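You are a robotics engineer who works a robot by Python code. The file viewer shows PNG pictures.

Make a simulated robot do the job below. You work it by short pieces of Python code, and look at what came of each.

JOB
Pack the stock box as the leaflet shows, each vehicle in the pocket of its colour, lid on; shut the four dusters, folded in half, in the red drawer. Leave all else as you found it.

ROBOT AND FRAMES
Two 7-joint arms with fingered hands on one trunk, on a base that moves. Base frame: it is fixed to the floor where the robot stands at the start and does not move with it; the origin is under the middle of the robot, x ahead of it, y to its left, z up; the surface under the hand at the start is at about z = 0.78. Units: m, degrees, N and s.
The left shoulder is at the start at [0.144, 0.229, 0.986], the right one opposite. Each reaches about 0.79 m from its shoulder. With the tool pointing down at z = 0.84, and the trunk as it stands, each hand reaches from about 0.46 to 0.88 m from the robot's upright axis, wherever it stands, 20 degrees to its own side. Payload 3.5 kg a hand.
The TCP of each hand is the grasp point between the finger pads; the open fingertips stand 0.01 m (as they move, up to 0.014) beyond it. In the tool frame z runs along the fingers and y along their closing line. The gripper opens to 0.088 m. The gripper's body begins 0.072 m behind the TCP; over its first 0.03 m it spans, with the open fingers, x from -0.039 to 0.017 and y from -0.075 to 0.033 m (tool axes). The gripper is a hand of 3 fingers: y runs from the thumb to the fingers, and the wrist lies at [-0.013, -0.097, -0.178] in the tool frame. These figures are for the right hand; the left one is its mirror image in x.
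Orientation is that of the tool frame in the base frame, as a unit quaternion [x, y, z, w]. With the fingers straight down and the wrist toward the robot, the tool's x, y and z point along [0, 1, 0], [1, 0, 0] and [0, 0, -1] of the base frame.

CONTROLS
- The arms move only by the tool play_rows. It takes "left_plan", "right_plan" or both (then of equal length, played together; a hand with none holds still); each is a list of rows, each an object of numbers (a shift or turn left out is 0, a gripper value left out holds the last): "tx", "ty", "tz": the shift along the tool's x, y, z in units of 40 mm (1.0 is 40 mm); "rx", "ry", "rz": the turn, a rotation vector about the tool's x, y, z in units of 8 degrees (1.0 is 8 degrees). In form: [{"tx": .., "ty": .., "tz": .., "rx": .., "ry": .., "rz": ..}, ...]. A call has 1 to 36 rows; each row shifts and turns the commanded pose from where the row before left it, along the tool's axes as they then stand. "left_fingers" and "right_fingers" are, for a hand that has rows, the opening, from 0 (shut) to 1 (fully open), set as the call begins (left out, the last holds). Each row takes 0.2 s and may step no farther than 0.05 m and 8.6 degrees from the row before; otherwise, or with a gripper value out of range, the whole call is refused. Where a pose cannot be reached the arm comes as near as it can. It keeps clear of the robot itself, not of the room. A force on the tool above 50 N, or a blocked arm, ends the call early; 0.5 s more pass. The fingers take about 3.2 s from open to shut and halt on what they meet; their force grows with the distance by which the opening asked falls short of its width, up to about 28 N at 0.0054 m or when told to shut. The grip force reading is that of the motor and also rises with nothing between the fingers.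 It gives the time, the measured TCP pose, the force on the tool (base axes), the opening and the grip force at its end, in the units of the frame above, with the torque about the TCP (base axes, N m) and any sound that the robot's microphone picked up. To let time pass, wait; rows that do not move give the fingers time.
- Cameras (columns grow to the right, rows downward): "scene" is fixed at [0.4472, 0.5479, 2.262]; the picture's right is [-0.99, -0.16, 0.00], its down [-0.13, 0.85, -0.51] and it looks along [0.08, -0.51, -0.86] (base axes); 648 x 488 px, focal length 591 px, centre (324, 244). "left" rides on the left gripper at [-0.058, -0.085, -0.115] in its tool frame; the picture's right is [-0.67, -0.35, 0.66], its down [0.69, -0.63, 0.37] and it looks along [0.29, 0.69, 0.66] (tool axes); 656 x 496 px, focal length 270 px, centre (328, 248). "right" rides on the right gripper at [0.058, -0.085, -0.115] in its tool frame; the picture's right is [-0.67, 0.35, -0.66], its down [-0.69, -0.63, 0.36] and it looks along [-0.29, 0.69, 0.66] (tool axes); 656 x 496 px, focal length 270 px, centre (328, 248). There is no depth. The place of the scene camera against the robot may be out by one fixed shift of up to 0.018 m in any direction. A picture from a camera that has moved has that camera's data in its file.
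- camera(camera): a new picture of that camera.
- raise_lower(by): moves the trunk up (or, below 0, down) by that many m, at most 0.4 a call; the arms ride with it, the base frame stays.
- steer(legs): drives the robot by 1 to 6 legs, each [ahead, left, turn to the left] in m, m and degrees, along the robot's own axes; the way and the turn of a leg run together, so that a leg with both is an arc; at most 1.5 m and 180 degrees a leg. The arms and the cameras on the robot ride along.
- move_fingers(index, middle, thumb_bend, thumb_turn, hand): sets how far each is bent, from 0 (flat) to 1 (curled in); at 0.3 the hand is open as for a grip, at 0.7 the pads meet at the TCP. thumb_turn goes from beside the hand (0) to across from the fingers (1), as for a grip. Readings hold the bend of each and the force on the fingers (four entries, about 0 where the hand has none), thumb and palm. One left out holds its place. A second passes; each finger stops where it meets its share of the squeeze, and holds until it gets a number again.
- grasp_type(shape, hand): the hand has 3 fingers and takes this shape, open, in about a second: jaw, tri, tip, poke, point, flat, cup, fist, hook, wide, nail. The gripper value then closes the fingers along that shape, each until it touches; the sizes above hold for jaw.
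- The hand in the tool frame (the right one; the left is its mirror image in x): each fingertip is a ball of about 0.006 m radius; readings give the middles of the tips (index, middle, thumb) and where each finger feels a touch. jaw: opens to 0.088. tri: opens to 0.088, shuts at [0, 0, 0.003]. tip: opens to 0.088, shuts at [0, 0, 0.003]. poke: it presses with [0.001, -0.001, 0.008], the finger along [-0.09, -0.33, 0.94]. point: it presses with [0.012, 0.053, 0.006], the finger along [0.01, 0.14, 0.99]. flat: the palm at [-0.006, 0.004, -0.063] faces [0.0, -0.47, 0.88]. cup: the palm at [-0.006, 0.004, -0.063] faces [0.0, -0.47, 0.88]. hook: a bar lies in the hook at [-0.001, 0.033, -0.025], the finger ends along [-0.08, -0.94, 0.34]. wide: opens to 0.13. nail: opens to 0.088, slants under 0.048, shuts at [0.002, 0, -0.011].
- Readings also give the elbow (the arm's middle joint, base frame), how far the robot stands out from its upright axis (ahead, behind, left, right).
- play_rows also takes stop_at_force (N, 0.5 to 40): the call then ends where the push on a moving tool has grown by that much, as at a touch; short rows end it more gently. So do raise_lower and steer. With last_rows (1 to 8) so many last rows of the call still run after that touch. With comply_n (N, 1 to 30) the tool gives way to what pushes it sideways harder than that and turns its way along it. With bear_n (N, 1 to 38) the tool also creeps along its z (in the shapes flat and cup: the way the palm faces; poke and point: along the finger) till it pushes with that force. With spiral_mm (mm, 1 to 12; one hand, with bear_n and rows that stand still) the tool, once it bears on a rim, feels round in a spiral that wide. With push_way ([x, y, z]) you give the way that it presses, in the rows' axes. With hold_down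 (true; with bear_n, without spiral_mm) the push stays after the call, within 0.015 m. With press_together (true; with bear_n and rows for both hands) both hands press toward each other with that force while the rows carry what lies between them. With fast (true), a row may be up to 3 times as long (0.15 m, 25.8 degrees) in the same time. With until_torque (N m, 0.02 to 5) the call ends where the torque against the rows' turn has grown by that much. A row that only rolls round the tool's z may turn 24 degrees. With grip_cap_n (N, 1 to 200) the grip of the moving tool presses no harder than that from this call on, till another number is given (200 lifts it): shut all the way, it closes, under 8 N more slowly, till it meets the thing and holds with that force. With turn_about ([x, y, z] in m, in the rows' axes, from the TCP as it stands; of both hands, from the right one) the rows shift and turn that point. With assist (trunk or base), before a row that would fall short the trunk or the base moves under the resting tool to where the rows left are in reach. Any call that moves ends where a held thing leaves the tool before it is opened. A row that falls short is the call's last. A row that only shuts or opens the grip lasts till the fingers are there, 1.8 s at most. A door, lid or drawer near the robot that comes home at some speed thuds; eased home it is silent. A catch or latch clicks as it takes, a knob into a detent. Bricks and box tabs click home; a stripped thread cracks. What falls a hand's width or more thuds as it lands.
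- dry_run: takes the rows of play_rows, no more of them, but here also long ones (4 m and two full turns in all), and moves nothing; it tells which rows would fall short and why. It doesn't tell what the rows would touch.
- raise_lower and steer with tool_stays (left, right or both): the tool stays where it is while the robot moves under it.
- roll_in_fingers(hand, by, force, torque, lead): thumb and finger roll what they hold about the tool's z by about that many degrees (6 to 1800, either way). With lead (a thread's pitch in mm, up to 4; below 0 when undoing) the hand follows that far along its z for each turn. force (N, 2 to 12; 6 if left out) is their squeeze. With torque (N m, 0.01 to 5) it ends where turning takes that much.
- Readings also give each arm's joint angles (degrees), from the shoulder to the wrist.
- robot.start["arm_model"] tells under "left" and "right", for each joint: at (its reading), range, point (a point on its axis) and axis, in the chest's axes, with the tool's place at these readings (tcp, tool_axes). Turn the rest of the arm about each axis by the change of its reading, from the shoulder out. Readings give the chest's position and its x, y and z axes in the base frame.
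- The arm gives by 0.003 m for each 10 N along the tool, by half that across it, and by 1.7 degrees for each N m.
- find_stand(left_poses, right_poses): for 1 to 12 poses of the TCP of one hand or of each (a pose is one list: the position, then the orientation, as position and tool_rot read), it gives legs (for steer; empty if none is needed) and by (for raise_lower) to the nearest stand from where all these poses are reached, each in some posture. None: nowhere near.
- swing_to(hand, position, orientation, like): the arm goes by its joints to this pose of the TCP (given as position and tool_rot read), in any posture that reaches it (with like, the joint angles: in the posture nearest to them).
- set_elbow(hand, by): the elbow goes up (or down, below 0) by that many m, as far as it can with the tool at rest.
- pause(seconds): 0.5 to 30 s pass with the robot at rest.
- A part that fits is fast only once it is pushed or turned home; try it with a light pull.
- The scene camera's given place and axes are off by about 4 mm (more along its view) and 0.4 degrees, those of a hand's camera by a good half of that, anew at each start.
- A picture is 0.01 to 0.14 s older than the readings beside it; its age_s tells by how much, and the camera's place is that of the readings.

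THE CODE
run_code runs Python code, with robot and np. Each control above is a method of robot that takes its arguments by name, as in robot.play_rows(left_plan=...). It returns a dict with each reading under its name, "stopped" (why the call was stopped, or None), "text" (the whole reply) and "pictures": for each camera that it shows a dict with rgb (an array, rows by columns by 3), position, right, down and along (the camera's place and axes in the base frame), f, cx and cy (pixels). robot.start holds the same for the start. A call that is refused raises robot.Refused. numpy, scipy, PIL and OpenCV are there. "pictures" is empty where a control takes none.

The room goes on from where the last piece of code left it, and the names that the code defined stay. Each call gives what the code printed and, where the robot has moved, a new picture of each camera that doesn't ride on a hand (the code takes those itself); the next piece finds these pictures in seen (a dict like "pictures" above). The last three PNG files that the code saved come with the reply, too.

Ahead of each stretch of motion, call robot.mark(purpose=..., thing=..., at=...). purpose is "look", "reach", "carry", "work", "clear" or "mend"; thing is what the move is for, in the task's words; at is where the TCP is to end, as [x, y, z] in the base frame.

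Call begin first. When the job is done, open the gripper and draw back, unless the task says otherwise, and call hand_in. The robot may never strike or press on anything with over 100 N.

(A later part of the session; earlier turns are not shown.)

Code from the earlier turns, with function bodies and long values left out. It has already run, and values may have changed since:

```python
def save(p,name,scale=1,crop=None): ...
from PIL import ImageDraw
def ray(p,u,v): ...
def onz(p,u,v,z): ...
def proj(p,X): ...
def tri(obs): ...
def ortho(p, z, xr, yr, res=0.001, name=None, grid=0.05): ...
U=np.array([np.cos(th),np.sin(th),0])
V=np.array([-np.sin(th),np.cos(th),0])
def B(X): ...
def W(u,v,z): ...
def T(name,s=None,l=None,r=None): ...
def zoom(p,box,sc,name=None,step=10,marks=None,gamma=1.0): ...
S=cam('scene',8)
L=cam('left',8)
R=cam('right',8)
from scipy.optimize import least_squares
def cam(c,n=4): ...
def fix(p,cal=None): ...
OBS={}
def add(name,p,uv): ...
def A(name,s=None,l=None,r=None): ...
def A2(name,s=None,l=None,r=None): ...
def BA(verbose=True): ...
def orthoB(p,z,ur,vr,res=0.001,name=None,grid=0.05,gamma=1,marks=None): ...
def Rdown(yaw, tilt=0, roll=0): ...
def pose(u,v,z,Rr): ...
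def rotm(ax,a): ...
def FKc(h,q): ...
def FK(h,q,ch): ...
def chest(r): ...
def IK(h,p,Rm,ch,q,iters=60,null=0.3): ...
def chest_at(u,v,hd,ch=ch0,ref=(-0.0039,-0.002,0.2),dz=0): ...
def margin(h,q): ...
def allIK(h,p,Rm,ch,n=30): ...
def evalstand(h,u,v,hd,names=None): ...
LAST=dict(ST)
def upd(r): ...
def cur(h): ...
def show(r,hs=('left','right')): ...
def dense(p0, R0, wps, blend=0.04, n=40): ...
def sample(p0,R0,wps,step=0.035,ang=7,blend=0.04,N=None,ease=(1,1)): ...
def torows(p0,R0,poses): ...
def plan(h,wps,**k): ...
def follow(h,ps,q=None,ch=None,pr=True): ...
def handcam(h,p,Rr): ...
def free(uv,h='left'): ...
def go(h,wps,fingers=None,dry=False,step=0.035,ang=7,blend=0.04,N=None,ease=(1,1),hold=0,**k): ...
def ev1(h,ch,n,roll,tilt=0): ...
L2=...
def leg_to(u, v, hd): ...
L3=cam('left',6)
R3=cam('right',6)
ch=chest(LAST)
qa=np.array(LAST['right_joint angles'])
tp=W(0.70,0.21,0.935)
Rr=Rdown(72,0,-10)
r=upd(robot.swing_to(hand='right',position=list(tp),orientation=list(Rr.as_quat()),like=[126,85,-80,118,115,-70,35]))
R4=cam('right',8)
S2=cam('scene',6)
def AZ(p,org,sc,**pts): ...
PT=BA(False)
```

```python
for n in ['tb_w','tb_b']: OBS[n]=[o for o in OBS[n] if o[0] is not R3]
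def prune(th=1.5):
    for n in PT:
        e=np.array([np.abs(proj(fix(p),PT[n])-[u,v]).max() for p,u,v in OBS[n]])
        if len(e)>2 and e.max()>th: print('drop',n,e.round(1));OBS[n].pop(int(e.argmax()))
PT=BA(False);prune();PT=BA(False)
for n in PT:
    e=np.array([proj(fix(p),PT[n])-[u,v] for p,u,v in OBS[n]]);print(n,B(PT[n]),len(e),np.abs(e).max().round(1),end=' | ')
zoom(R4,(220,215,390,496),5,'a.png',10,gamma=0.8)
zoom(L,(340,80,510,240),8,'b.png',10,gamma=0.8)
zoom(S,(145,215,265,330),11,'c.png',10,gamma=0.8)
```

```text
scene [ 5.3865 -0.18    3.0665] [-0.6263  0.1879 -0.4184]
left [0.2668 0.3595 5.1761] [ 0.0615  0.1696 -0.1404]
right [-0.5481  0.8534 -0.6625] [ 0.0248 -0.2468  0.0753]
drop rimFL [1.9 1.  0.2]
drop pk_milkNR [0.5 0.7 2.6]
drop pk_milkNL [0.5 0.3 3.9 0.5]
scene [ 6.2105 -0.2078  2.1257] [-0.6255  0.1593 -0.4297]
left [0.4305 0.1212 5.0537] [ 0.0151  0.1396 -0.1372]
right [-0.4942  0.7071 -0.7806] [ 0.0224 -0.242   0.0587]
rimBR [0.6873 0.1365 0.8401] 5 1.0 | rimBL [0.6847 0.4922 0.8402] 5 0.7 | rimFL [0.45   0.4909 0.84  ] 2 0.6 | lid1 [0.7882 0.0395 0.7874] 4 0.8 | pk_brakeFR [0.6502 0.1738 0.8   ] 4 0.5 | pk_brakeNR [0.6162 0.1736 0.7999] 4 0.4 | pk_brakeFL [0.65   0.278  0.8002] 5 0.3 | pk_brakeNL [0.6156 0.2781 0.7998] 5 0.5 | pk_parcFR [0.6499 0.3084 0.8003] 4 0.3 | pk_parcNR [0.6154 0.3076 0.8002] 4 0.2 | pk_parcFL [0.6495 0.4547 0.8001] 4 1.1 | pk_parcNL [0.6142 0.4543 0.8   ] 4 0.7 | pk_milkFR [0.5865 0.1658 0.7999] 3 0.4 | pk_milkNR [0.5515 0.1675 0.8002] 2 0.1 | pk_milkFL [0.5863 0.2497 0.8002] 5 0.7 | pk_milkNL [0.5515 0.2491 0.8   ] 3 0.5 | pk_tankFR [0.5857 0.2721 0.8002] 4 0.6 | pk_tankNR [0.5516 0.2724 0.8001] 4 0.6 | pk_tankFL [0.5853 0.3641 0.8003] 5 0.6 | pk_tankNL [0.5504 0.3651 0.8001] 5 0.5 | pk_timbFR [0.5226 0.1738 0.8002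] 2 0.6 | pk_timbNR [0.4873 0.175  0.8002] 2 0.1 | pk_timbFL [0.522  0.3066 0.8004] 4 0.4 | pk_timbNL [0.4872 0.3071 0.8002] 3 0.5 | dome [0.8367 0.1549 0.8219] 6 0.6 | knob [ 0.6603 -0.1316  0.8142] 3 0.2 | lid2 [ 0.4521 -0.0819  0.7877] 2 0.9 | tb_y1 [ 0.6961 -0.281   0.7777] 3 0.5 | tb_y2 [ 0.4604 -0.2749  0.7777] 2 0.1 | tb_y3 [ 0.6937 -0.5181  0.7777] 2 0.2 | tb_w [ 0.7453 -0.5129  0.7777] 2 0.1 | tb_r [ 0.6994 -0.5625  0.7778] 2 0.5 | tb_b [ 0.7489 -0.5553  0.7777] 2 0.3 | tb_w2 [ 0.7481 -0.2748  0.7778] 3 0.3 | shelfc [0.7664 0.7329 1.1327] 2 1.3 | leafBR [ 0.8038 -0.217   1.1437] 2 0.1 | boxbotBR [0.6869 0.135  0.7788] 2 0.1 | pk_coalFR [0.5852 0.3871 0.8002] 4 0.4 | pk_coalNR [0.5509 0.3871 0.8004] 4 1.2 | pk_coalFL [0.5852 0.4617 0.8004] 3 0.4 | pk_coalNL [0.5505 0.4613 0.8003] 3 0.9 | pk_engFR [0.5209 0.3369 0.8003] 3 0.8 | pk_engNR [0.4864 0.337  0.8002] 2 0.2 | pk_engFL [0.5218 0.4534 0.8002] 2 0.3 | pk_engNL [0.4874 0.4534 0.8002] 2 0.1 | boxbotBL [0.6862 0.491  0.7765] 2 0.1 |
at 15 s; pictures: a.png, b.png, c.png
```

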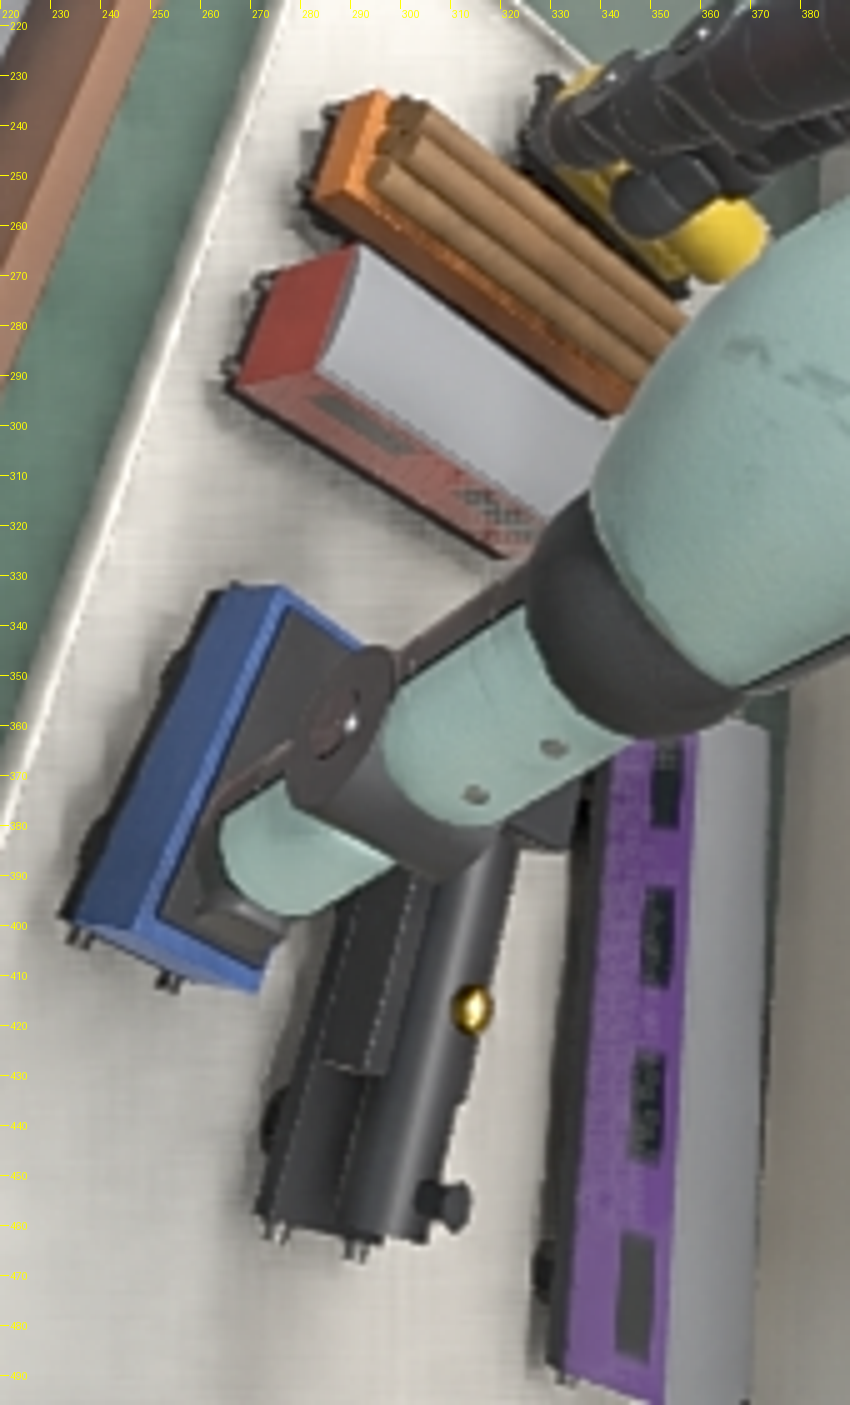

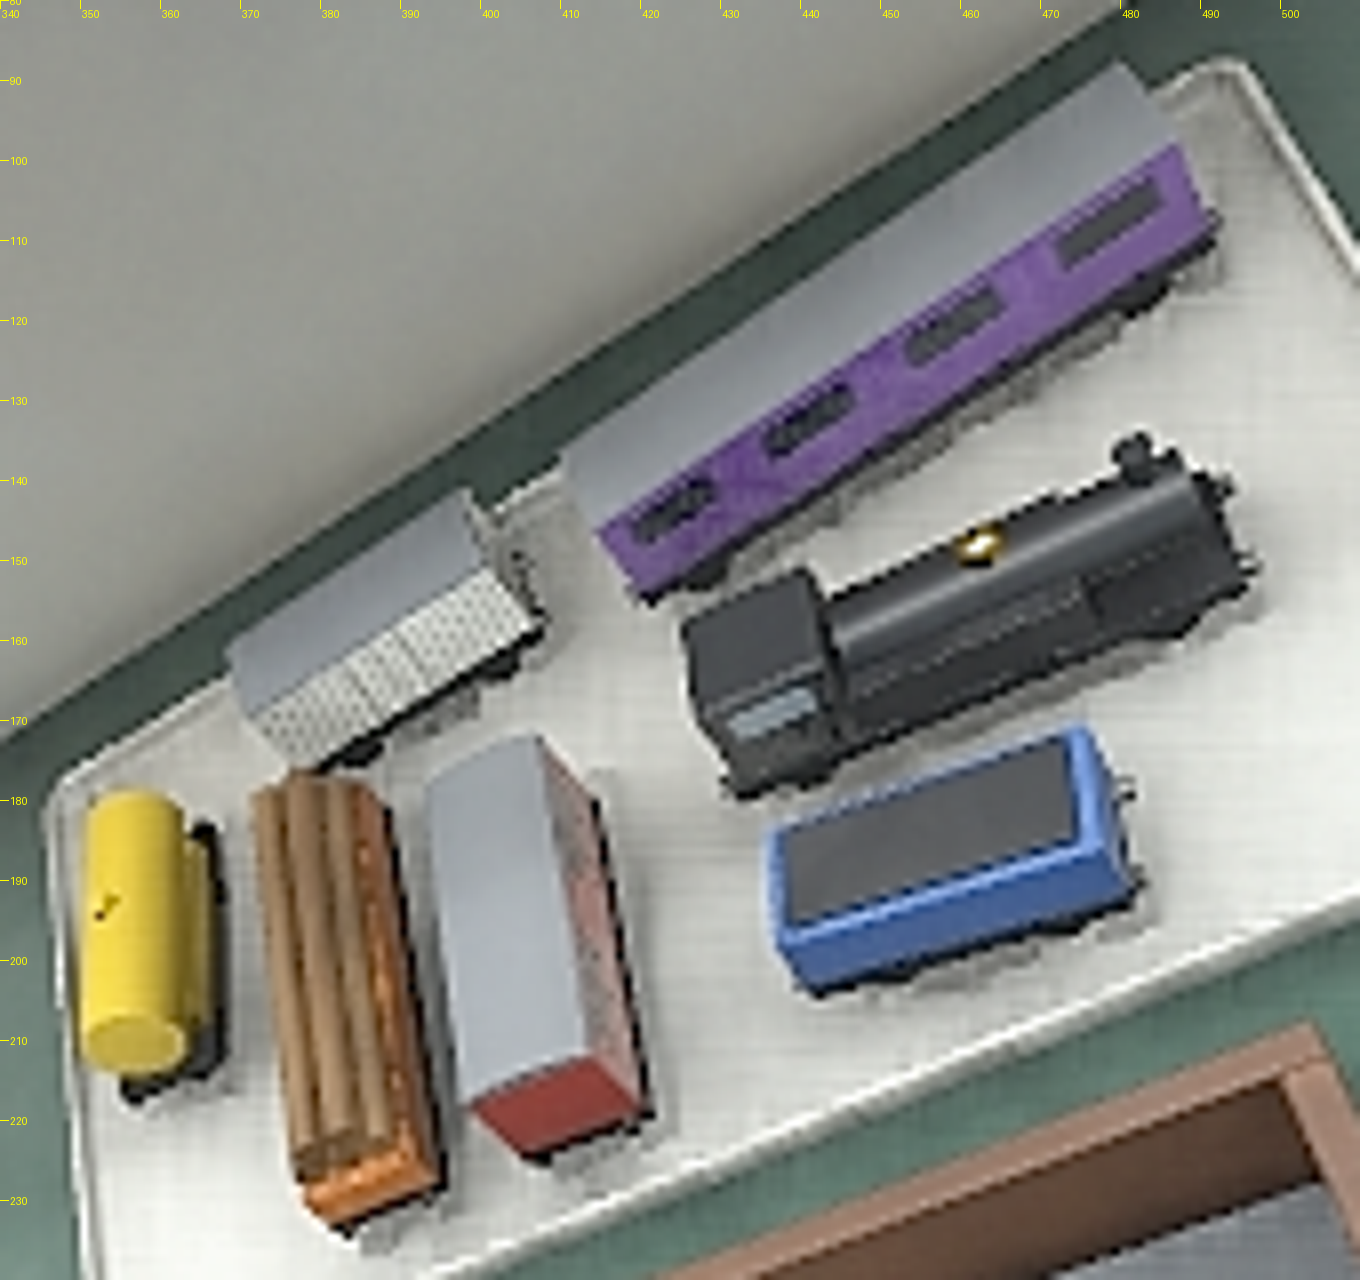

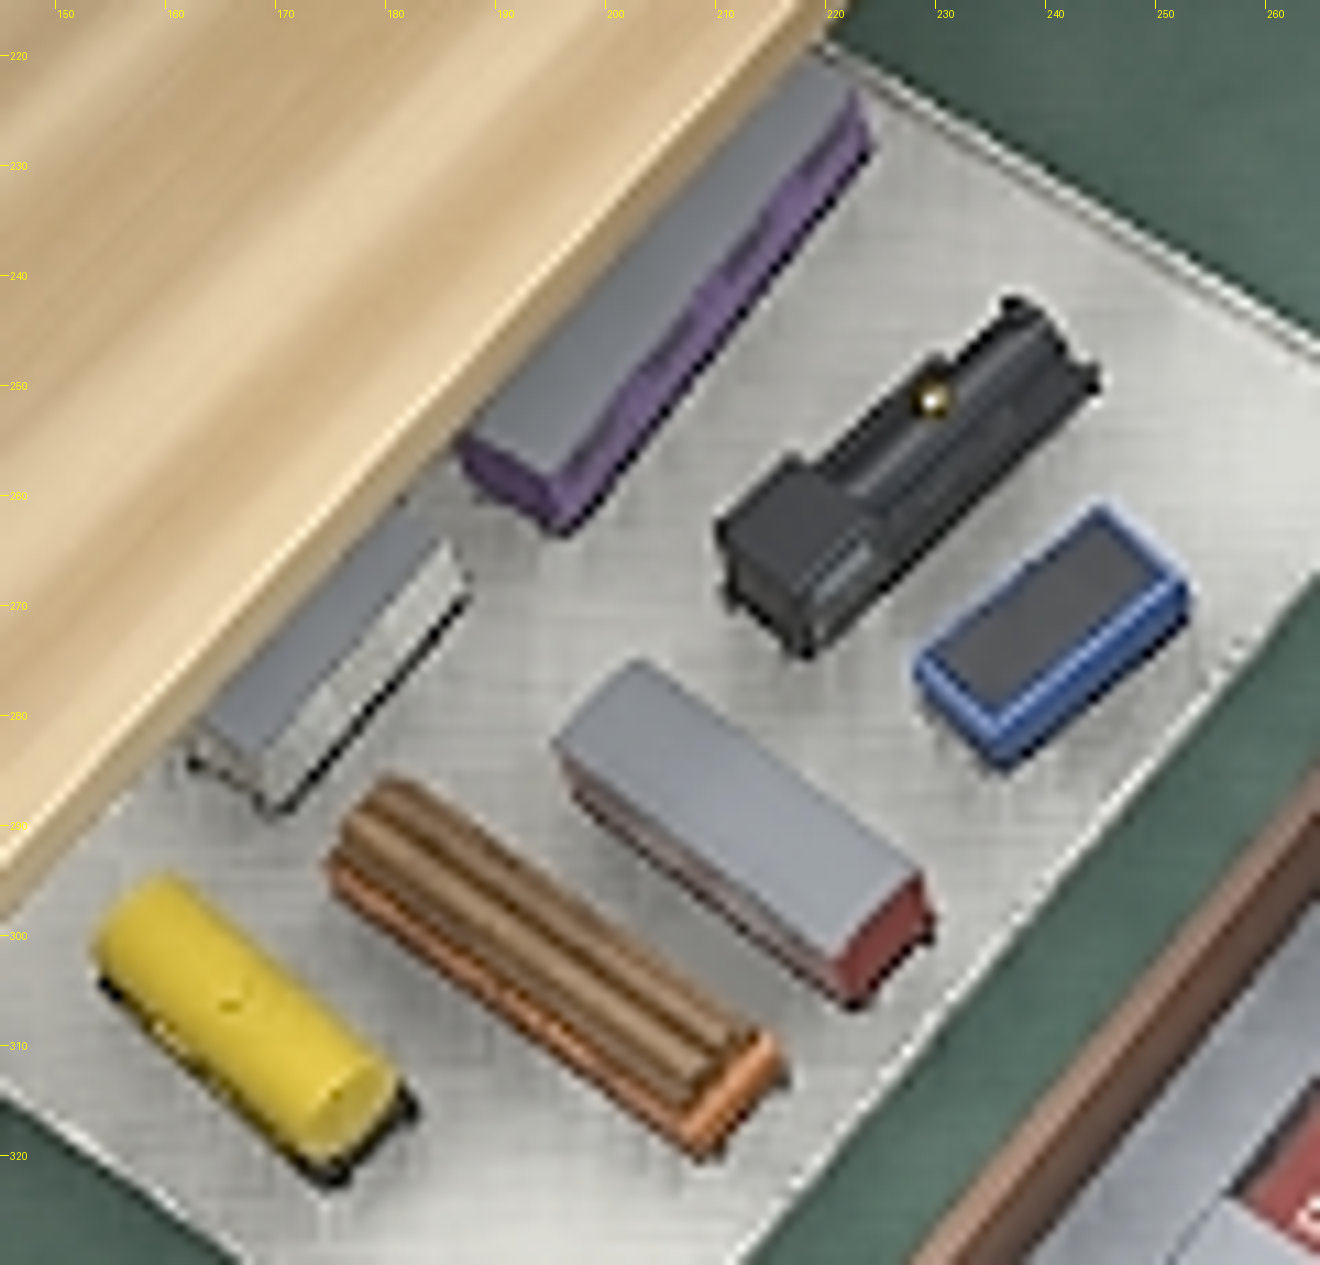

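```python
def corner(x,c):
    u,v,yaw,Ln,Wd,zt,zb=x;a=np.cos(yaw)*U+np.sin(yaw)*V;b=-np.sin(yaw)*U+np.cos(yaw)*V
    return W(u,v,zt if c[2] else zb)+a*c[0]*Ln/2+b*c[1]*Wd/2
def fitbox(x0,obs,fixed=()):
    def res(x):
        o=[]
        for (p,org,sc),lst in obs:
            pf=fix(p)
            for c,px in lst:o+=list(proj(pf,corner(x,c))-(np.array(org)+np.array(px)/sc))
        return np.r_[o,[(x[i]-x0[i])*1e4 for i in fixed]]
    s=least_squares(res,x0,x_scale=[.01,.01,.1,.01,.01,.01,.01],loss='soft_l1')
    x=s.x;print('u %.4f v %.4f yaw %.1f L %.4f W %.4f zt %.4f zb %.4f'%(x[0],x[1],np.degrees(x[2]),*x[3:]),'rms',s.fun.std().round(2),'max',np.abs(s.fun).max().round(1));return x
vR4=(R4,(220,215),5);vL=(L,(340,80),8);vS=(S,(145,215),11);vR3=(R3,(0,0),4.5);vL3=(L3,(330,0),4.5);vL2=(L2,(270,0),5)
FIT={}
FIT['brake']=fitbox([.8,.27,0,.1,.03,.82,.79],[(vR4,[((-1,-1,1),(316,372)),((-1,1,1),(358,246)),((-1,-1,0),(238,388)),((-1,1,0),(276,272))]),
 (vL,[((-1,-1,1),(592,1056)),((-1,1,1),(466,1102)),((-1,-1,0),(642,1112)),((-1,1,0),(522,1154)),((1,-1,1),(540,736)),((1,1,1),(425,778)),((1,-1,0),(590,800))]),
 (vS,[((-1,-1,1),(920,872)),((-1,1,1),(832,965)),((1,-1,1),(640,658)),((1,1,1),(551,742)),((-1,1,0),(853,1005))]),
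 (vR3,[((-1,-1,1),(838,205)),((1,-1,1),(1092,283)),((-1,1,1),(803,122)),((-1,-1,0),(806,258)),((1,-1,0),(1062,335))])])
h2=np.pi/2
FIT['parcels']=fitbox([.92,.16,h2,.14,.03,.82,.79],[(vL,[((1,1,1),(597,532)),((-1,1,1),(1178,142)),((-1,1,0),(1210,220)),((1,1,0),(640,592)),((-1,-1,1),(1120,62)),((1,-1,1),(560,460))]),
 (vS,[((1,1,1),(550,488)),((-1,1,1),(853,92)),((1,1,0),(565,525)),((-1,1,0),(873,148)),((1,-1,1),(456,432))]),
 (vR3,[((-1,1,1),(1405,668)),((-1,-1,1),(1448,655)),((-1,1,0),(1370,700)),((1,1,1),(1235,370)),((1,1,0),(1200,418))]),
 (vR4,[((-1,1,0),(567,1370)),((-1,1,1),(664,1402))])])
FIT['milk']=fitbox([.92,.29,h2,.08,.03,.82,.79],[(vL,[((1,1,1),(250,718)),((-1,1,1),(482,566)),((-1,1,0),(535,622)),((-1,-1,1),(465,490)),((1,-1,1),(228,657)),((1,1,0),(305,768))]),
 (vS,[((1,1,1),(265,762)),((-1,1,1),(446,542)),((1,1,0),(280,803)),((-1,1,0),(467,588))]),
 (vR3,[((-1,1,1),(1222,318)),((-1,-1,1),(1272,322)),((-1,1,0),(1190,368)),((1,1,1),(1137,162)),((1,1,0),(1105,215))]),
 (vL3,[((1,1,1),(205,197)),((1,-1,1),(160,210)),((1,1,0),(232,250))])])
FIT['coal']=fitbox([.78,.18,h2,.07,.03,.81,.79],[(vL,[((1,1,1),(778,945)),((-1,1,1),(1104,845)),((-1,-1,1),(1086,724)),((1,-1,1),(768,828)),((1,1,0),(800,988)),((-1,1,0),(1132,888))]),
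 (vS,[((1,1,1),(992,740)),((-1,1,1),(1186,585)),((-1,-1,1),(1103,506)),((1,-1,1),(912,665))]),
 (vR3,[((1,1,1),(922,345)),((-1,1,1),(975,505)),((-1,-1,1),(1064,523)),((-1,1,0),(958,550)),((-1,-1,0),(1042,565)),((1,1,0),(903,392))]),
 (vR4,[((1,1,1),(277,587)),((-1,1,1),(138,927)),((-1,-1,1),(259,991)),((-1,1,0),(76,925)),((1,1,0),(222,590))])])
FIT['timber']=fitbox([.82,.32,0,.12,.03,.80,.79],[(vR4,[((-1,-1,1),(348,200)),((-1,1,1),(380,91)),((-1,-1,0),(315,193)),((-1,1,0),(347,102))]),
 (vL,[((-1,-1,1),(412,1152)),((-1,1,1),(302,1190)),((-1,-1,0),(436,1182)),((-1,1,0),(335,1222)),((1,-1,1),(372,785))]),
 (vS,[((-1,1,1),(688,1135)),((-1,-1,1),(772,1032)),((1,1,1),(325,862))]),
 (vL3,[((-1,1,1),(495,175)),((-1,-1,1),(555,97)),((1,1,1),(258,222)),((-1,1,0),(510,203)),((1,1,0),(268,252))])])
def TV(name,*lst):
    X,e=tri([(fix(v[0]),v[1][0]+px[0]/v[2],v[1][1]+px[1]/v[2]) for v,px in lst]);print(name,B(X),np.abs(e).max());return B(X)
TV('chimney',(vL,(1132,448)),(vR4,(455,1205)),(vR3,(1228,582)),(vL2,(516,68)))
TV('cab LF',(vL,(680,625)),(vS,(717,527)),(vR3,(1160,375)))
TV('cab RF',(vL,(808,567)),(vS,(795,457)),(vR3,(1188,443)))
TV('cab LN',(vL,(698,705)),(vS,(795,595)),(vR3,(1095,358)))
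TV('cab RN',(vL,(830,662)),(vS,(868,520)),(vR3,(1122,428)))
TV('foot RN',(vL,(1245,580)),(vR4,(260,1215)),(vR3,(1140,650)))
TV('foot LN',(vL,(737,795)),(vS,(808,657)),(vR3,(1056,415)))
TV('sidetank corner',(vL,(1085,580)),(vR4,(360,1073)),(vR3,(1143,580)))
TV('filler',(vL,(105,905)),(vS,(232,1000)),(vL3,(203,272)),(vL2,(160,600)))
TV('tank face',(vL,(135,1042)),(vS,(352,1108)),(vL3,(287,304)),(vL2,(232,644)))
TV('log end top',(vR4,(405,145)),(vL3,(512,88)),(vL,(335,1140)))
print(B(onz(fix(R4),322/2.3,478/2.3,0.785)),B(onz(fix(R4),322/2.3,478/2.3,0.782)))
```

```text
u 0.8027 v 0.2713 yaw -3.4 L 0.0932 W 0.0298 zt 0.8241 zb 0.7979 rms 0.68 max 2.5
u 0.9223 v 0.1617 yaw 95.0 L 0.1358 W 0.0301 zt 0.8232 zb 0.7977 rms 0.53 max 1.3
u 0.9243 v 0.2925 yaw 92.9 L 0.0729 W 0.0277 zt 0.8237 zb 0.7972 rms 0.47 max 1.0
u 0.7770 v 0.1845 yaw 80.4 L 0.0632 W 0.0297 zt 0.8151 zb 0.7962 rms 0.54 max 1.4
u 0.8217 v 0.3226 yaw -3.0 L 0.1197 W 0.0307 zt 0.8093 zb 0.7975 rms 0.71 max 1.9
chimney [0.8343 0.1235 0.827 ] 0.7
cab LF [0.8563 0.215  0.8255] 0.4
cab RF [0.8546 0.187  0.8232] 0.3
cab LN [0.8296 0.2174 0.8248] 1.2
cab RN [0.828  0.1901 0.8214] 0.4
foot RN [0.8114 0.1164 0.7993] 2.3
foot LN [0.8289 0.2204 0.7942] 0.5
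sidetank corner [0.8234 0.1409 0.8062] 2.8
filler [0.8685 0.3784 0.8278] 0.8
tank face [0.8335 0.382  0.8089] 1.3
log end top [0.7637 0.3217 0.8235] 0.7
[0.6161 0.2776 0.785 ] [0.6163 0.2791 0.782 ]
at 15 s; pictures: none, as the robot has not moved
```

```python
PK={}
for n,k in dict(brake='brake',parcels='parc',milk='milk',tank='tank',coal='coal',timber='timb',engine='eng').items():
    c=np.array([B(PT['pk_'+k+s]) for s in('FR','NR','FL','NL')]);PK[n]=c.mean(0);print(n,PK[n],(c[2:,1].mean()-c[:2,1].mean()).round(4))
PICK=dict(brake=(0.8027,0.2713,86.6),parcels=(0.9223,0.1617,5.0),milk=(0.9243,0.2925,2.9),tank=(0.8685,0.3784,84),coal=(0.777,0.1845,-9.6),timber=(0.8217,0.3226,87),engine=(0.839,0.168,-5.5))
def longrows(h,wps):
    p0,R0=cur(h);return torows(p0,R0,[(w[0],w[1]) for w in wps])
ch=chest(LAST)
for n in PICK:
    for roll in (0,-10,-20):
        u,v,yaw=PICK[n];Rp=Rdown(yaw,0,roll);Rq=Rdown(0,0,roll)
        wps=[(W(u,v,0.865),Rp),(W(u,v,0.813),Rp),(W(u,v,0.865),Rp),(W(PK[n][0],PK[n][1],0.885),Rq),(W(PK[n][0],PK[n][1],0.813),Rq)]
        d=robot.dry_run(right_plan=longrows('right',wps))['text'].split('\n')[0]
        q,e,ea,pts=IK('right',wps[1][0],Rp.as_matrix(),ch,[110,50,-60,80,100,-90,40 if yaw<45 else 0],30)
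        q2,e2,ea,pts2=IK('right',wps[-1][0],Rq.as_matrix(),ch,[140,30,-85,100,110,-100,110],30)
        print(n,roll,d[:110],q.round(),q2.round(),round(e+e2,3))
```

```text
brake [0.633  0.2259 0.8   ] 0.1044
parcels [0.6322 0.3812 0.8002] 0.1465
milk [0.569  0.208  0.8001] 0.0828
tank [0.5683 0.3184 0.8002] 0.0924
coal [0.5679 0.4243 0.8003] 0.0744
timber [0.5048 0.2406 0.8002] 0.1324
engine [0.5041 0.3952 0.8002] 0.1164
brake 0 every row is in reach [ 86.  56. -43.  83. 115. -83.   3.] [ 135.   58. -103.  133.  105. -104.  162.] 0.0
brake -10 every row is in reach [ 88.  60. -49.  91. 105. -75.   4.] [ 141.   51. -109.  127.  113. -105.  157.] 0.0
brake -20 every row is in reach [ 89.  63. -53.  99.  92. -69.   8.] [ 145.   44. -113.  121.  122. -107.  152.] 0.0
parcels 0 every row is in reach [ 96.  67. -64.  82.  85. -87.  87.] [ 136.   31. -101.  100.  110. -101.  154.] 0.0
parcels -10 every row is in reach [101.  63. -69.  79.  85. -96.  88.] [ 139.   25. -104.   92.  120. -106.  147.] 0.0
parcels -20 every row is in reach [ 104.   58.  -74.   75.   85. -103.   88.] [ 140.   19. -107.   83.  129. -113.  142.] 0.0
milk 0 every row is in reach [105.  42. -65.  58.  80. -92.  90.] [ 150.   50. -112.  143.  107.  -95.  172.] 0.001
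milk -10 every row is in reach [108.  36. -68.  49.  80. -98.  86.] [ 152.   44. -113.  137.  117.  -98.  167.] 0.0
milk -20 every row is in reach [ 111.   28.  -71.   37.   78. -102.   81.] [ 154.   38. -116.  131.  126. -100.  160.] 0.0
tank 0 every row is in reach [103.  27. -34.  31. 102. -87. -16.] [ 148.   34. -108.  120.  114.  -94.  167.] 0.0
tank -10 every row is in reach [ 99.  33. -44.  49.  97. -79. -10.] [ 150.   28. -110.  113.  124.  -98.  159.] 0.0
tank -20 every row is in reach [ 98.  38. -51.  61.  89. -72.  -5.] [ 150.   22. -111.  106.  133. -104.  152.] 0.0
coal 0 every row is in reach [ 113.   70.  -86.  114.   98. -108.  140.] [ 143.   18. -103.   94.  118.  -98.  158.] 0.0
coal -10 every row is in reach [ 121.   64.  -95.  108.  106. -112.  138.] [ 143.   13. -104.   84.  128. -106.  151.] 0.0
coal -20 right hand would fall short: row 4 (row 4: the arm would meet the robot's body; short by 0.009 m and 0.0 degre [ 127.   57. -104.  102.  113. -116.  136.] [ 143.    7. -106.   74.  137. -116.  145.] 0.0
timber 0 right hand would fall short: row 5 (row 5: joint 1, 7 at its end (1 is at the shoulder); short by 0.013 m and  [ 91.  45. -42.  68. 111. -87.  -0.] [ 169.   29. -117.  140.  113.  -73.  172.] 0.002
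timber -10 every row is in reach [ 92.  49. -49.  78. 103. -78.   1.] [ 161.   29. -111.  134.  126.  -88.  171.] 0.0
timber -20 every row is in reach [ 92.  53. -53.  86.  91. -71.   5.] [ 161.   24. -112.  127.  136.  -94.  163.] 0.0
engine 0 every row is in reach [ 103.   71.  -75.  103.   91. -102.  120.] [ 153.   15. -106.  104.  124.  -92.  166.] 0.0
engine -10 every row is in reach [ 110.   66.  -83.   98.   97. -109.  120.] [ 153.   11. -106.   96.  134. -101.  159.] 0.0
engine -20 right hand would fall short: row 5 (row 5: the arm would meet the robot's body; short by 0.072 m and 0.0 degre [ 116.   61.  -91.   93.  102. -115.  120.] [ 152.    6. -107.   87.  144. -110.  153.] 0.0
at 15 s; pictures: scene
```

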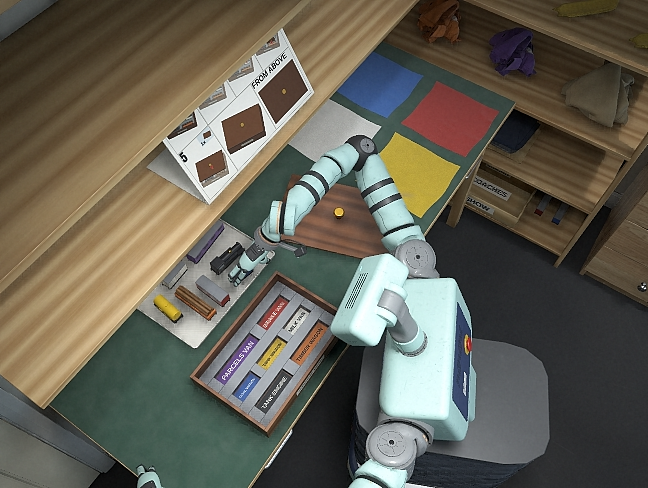

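```python
ROLL=dict(brake=-5,parcels=0,milk=-10,tank=-10,coal=0,timber=-15,engine=-5)
def pickpose(n,z):
    u,v,yaw=PICK[n];return W(u,v,z),Rdown(yaw,0,ROLL[n])
def placepose(n,z,du=0,dv=0,dyaw=0): return W(PK[n][0]+du,PK[n][1]+dv,z),Rdown(0.15+dyaw,0,ROLL[n])
def wire(p,x,box,sc,name,extra=None,gamma=0.85):
    im=zoom(p,box,sc,None,10,gamma=gamma);D=ImageDraw.Draw(im,'RGBA');pf=fix(p)
    def pt(X):q=proj(pf,X);return ((q[0]-box[0])*sc,(q[1]-box[1])*sc)
    for xx in (x if isinstance(x,list) else [x]):
        for t in (0,1):
            cs=[(1,1,t),(1,-1,t),(-1,-1,t),(-1,1,t),(1,1,t)]
            D.line([pt(corner(xx,c)) for c in cs],fill=(0,255,0,200) if t else (0,255,255,140))
    for X in (extra if extra is not None else []):
        a,b=pt(X);D.line([(a-6,b),(a+6,b)],fill=(255,0,255,255));D.line([(a,b-6),(a,b+6)],fill=(255,0,255,255))
    im.save(name)
def tips(h): p,Rr=cur(h);return p+Rr.apply(np.array(LAST[h+'_fingertips']))
robot.mark(purpose='reach',thing='brake van',at=list(pickpose('brake',0.815)[0]))
r=go('right',[(W(0.79,0.268,0.88),pickpose('brake',0)[1],0.03),pickpose('brake',0.848)],fingers=0.46,N=8)
print(r['right_fingertips'],r['right_bend'])
R5=cam('right',6);wire(R5,[FIT['brake'],FIT['timber']],(130,130,430,460),4,'a.png',tips('right'))
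```

```text
t 17.0 stopped: None
right B [0.8028 0.2711 0.8486] y [ 0.057  0.998 -0.004] z [ 0.091 -0.009 -0.996] F [-1.   0.9  0.3] gap 0.04 grip 0.1 ff [0.0, 0.1, 0.0, 0.0, 0.0, 0.0] 
   q [107.7, 67.0, -73.5, 88.1, 122.6, -64.9, -2.2] elbow [ 0.668 -0.088  1.016]
   err mm [ 0.1 -0.2  0.6] deg 0.35 rows 8
[[0.0053, 0.0261, 0.0035], [-0.0091, 0.0267, 0.0033], [0.0, -0.0273, 0.002]] [0.52, 0.51, 0.52, 1.0]
at 17 s; pictures: scene, a.png
```

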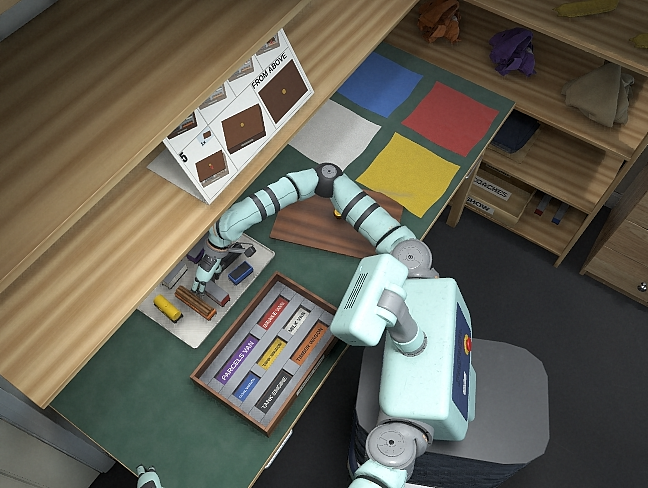

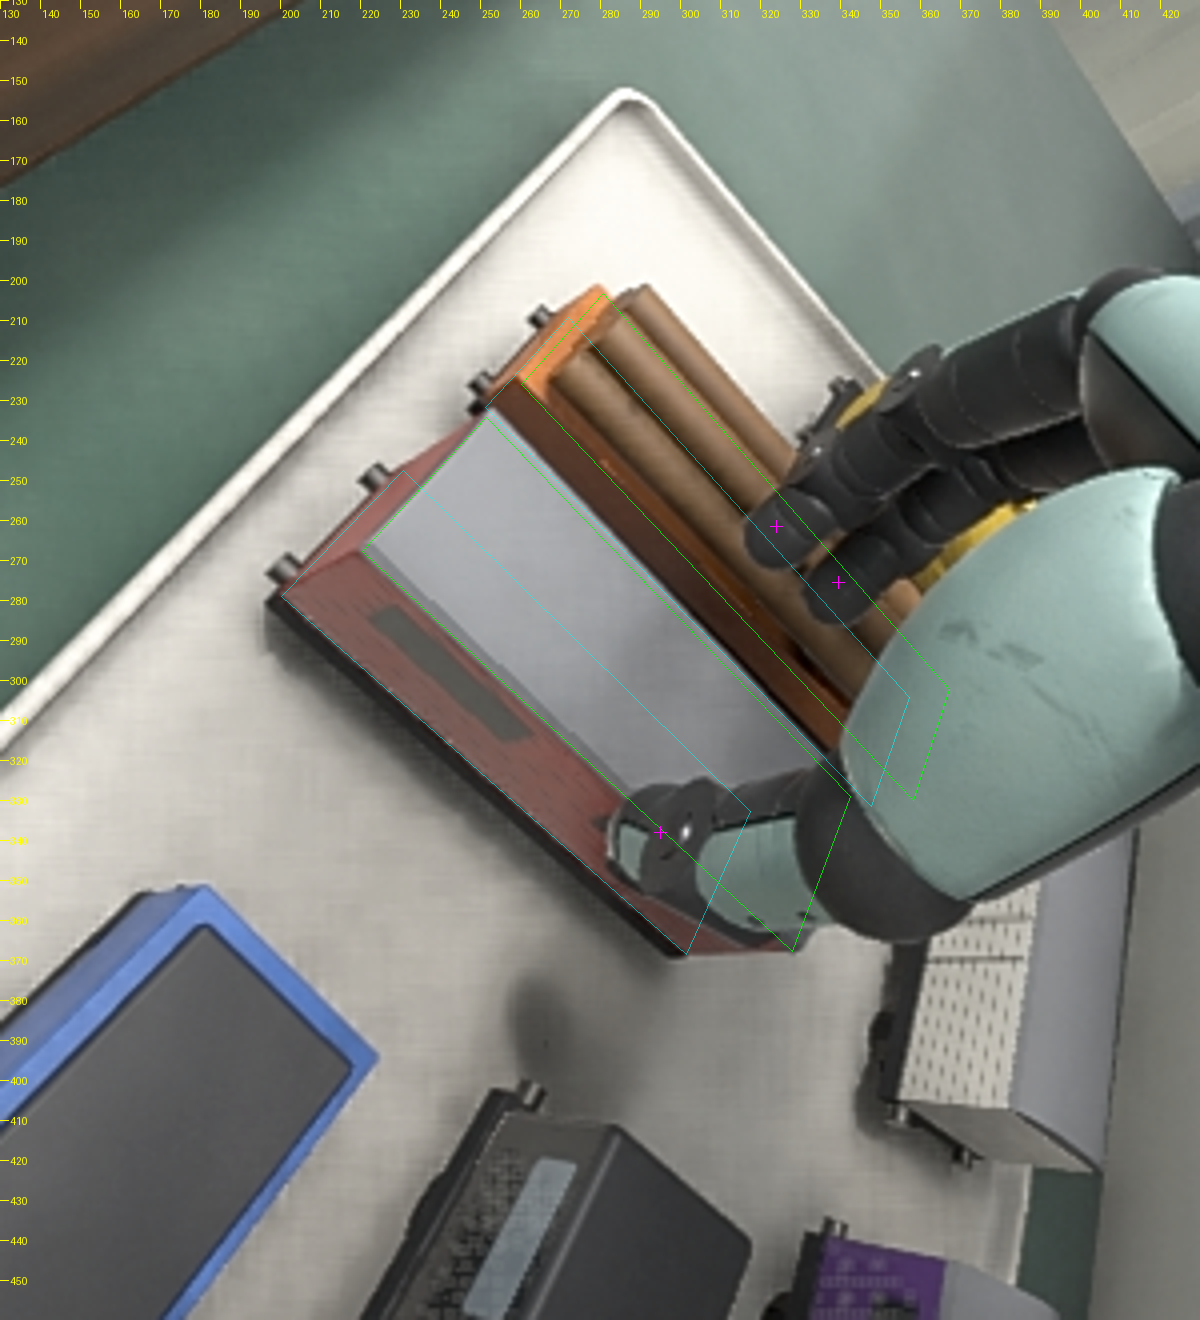

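```python
def grip(h,val,n=1,**k):
    r=upd(robot.play_rows(**{h+'_plan':[dict(tx=0)]*n,h+'_fingers':val},**k));show(r,[h]);print('   tips',r[h+'_fingertips']);return r
r=go('right',[pickpose('brake',0.8155)],step=0.015,stop_at_force=8)
if r['stopped'] is None:
    r=grip('right',0.0,grip_cap_n=12)
    print(r['text'][:600])
    R6=cam('right',6);wire(R6,[FIT['brake'],FIT['timber']],(130,130,430,460),4,'a.png',tips('right'))
```

```text
t 18.6 stopped: None
right B [0.8026 0.2717 0.8155] y [0.057 0.998 0.005] z [ 0.083 -0.    -0.997] F [0.1 1.6 0.4] gap 0.0404 grip 0.1 ff [0.1, 0.1, 0.1, 0.0, 0.0, 0.1] 
   q [105.1, 66.6, -75.5, 88.9, 120.0, -59.7, -4.3] elbow [ 0.669 -0.089  1.004]
   err mm [-0.1  0.4  0. ] deg 0.37 rows 3
t 19.9 stopped: None
right B [0.8026 0.2718 0.8155] y [0.057 0.998 0.005] z [ 0.083 -0.    -0.997] F [0.1 1.7 0.4] gap 0.0268 grip 11.5 ff [7.4, 4.0, 0.1, 0.0, 11.5, 0.0] 
   q [105.2, 66.6, -75.5, 88.9, 120.0, -59.7, -4.3] elbow [ 0.669 -0.089  1.004]
   tips [[0.0049, 0.0187, 0.0019], [-0.0091, 0.019, 0.0029], [-0.0003, -0.0198, 0.0019]]
time: 19.9
left_position: [0.785, 0.4311, 0.9692]
left_tool_rot: [0.924, 0.383, -0.002, 0.001]
left_wrist_force: [-1.1, -0.3, 0.5]
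left_mean force: [-1.12, -0.23, 0.49]
left_moment: [0.06, -0.17, 0.14]
left_finger_gap: 0.0876
left_finger_force: 0.1
left_shape: jaw
left_bend: [0.3, 0.3, 0.3, 0.97]
left_finger forces: [0.0, 0.0, 0.0, 0.1, 0.0, 0.1]
left_fingertips: [[-0.0053, 0.0487, 0.0023], [0.0093, 0.05, 0.0033], [0.0004, -0.0499, 0.0008]]
left_joint angles: [107.7, 94.8, -63.5, 80.9, 147.4, -91.2, -2.5]
left_elbow: [0.453, 0.549, 1.053]
right_position: [0.8423, -0.0929, 0.8155]
right_tool_ro
at 20 s; pictures: scene, a.png
```

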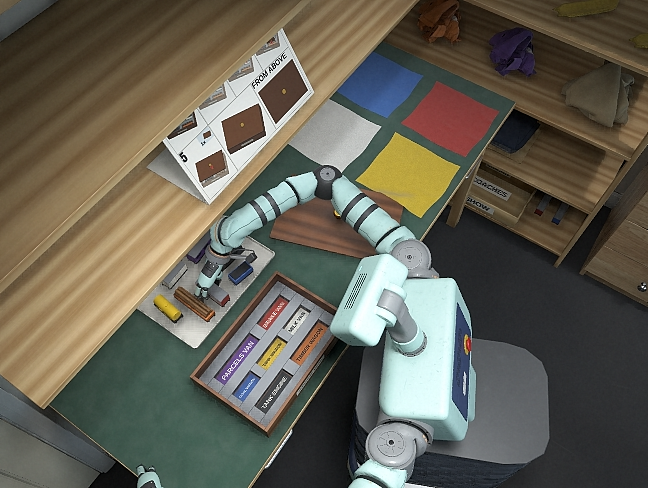

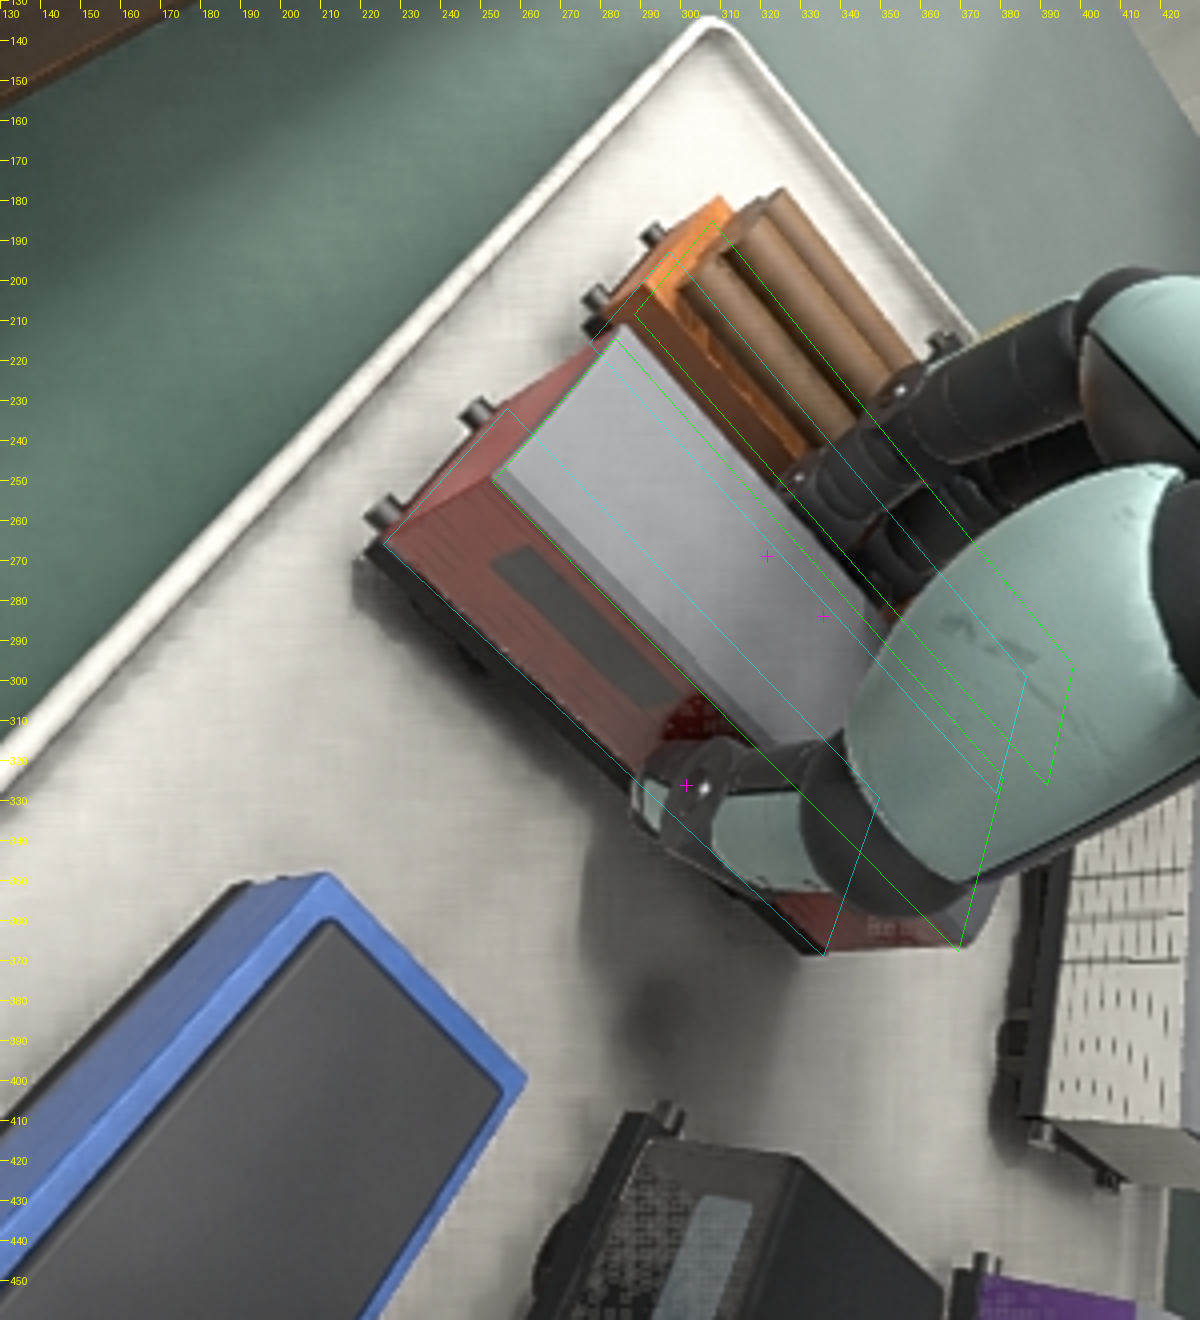

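```python
GR={}
def remember(n):
    GR[n]=cur('right')
def heldpts(n):
    # fitted corners carried with the hand
    p0,R0=GR[n];p,Rr=cur('right');D=Rr*R0.inv()
    return lambda X:p+D.apply(X-p0)
def wire2(p,n,box,sc,name,gamma=0.85,x=None):
    im=zoom(p,box,sc,None,10,gamma=gamma);D=ImageDraw.Draw(im,'RGBA');pf=fix(p)
    def pt(X):q=proj(pf,X);return ((q[0]-box[0])*sc,(q[1]-box[1])*sc)
    f=heldpts(n);xx=FIT[n] if x is None else x
    for t in (0,1):
        cs=[(1,1,t),(1,-1,t),(-1,-1,t),(-1,1,t),(1,1,t)]
        D.line([pt(f(corner(xx,c))) for c in cs],fill=(0,255,0,200) if t else (0,255,255,140))
    for k in ['brake','parc','milk','tank','coal','timb','eng']:
        D.line([pt(PT['pk_'+k+s]) for s in('FR','NR','NL','FL','FR')],fill=(255,0,255,170))
    im.save(name)
def carry(n,zh=0.843,du=0,dv=0,dyaw=0):
    u,v,yaw=PICK[n];p,Rp=cur('right');zp=p[2];pu,pv=PK[n][:2]
    up=zp-0.8155
    wps=[(np.array([p[0],p[1],0.872+up]),Rp,0.02)]
    if u>0.8 or yaw>45:
        s=(u-0.745)/(u-pu)
        wps.append((W(0.745,v+(pv-v)*s,0.89+up),Rdown(yaw*(1-s),0,ROLL[n]),0.04))
    else: wps=[(np.array([p[0],p[1],0.892+up]),Rp,0.025)]
    wps+=[(placepose(n,0.89+up,du,dv,dyaw)[0],placepose(n,0,du,dv,dyaw)[1],0.025),placepose(n,zh+up,du,dv,dyaw)]
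    return wps
remember('brake')
wps=carry('brake');ps=go('right',wps,dry=True,step=0.03)
o=follow('right',ps,pr=False);print([B(x[2][3]).round(2).tolist() for x in o[::4]])
robot.mark(purpose='carry',thing='brake van',at=list(placepose('brake',0.8155)[0]))
r=go('right',wps,step=0.03)
R7=cam('right',6);wire2(R7,'brake',(130,130,430,460),4,'a.png')
```

```text
17 every row is in reach
right fingertips at the last pose, as now bent (base frame): [[0.689, -0.066, 0.839], [0.683, -0.078, 0.84], [0.652, -0.054, 0.84]]
[[0.67, -0.08, 1.0], [0.66, -0.11, 1.04], [0.65, -0.1, 1.07], [0.64, -0.06, 1.11], [0.64, -0.02, 1.13]]
t 23.9 stopped: None
right B [0.6323 0.2271 0.8424] y [1.    0.    0.002] z [ 0.002 -0.089 -0.996] F [0.  0.9 1.5] gap 0.026 grip 11.7 ff [7.8, 4.3, 0.0, 0.0, 11.9, 0.0] 
   q [145.5, 55.5, -107.7, 130.2, 113.8, -102.3, 156.4] elbow [ 0.622 -0.013  1.152]
   err mm [-0.7  1.2 -0.6] deg 0.23 rows 17
at 24 s; pictures: scene, a.png
```

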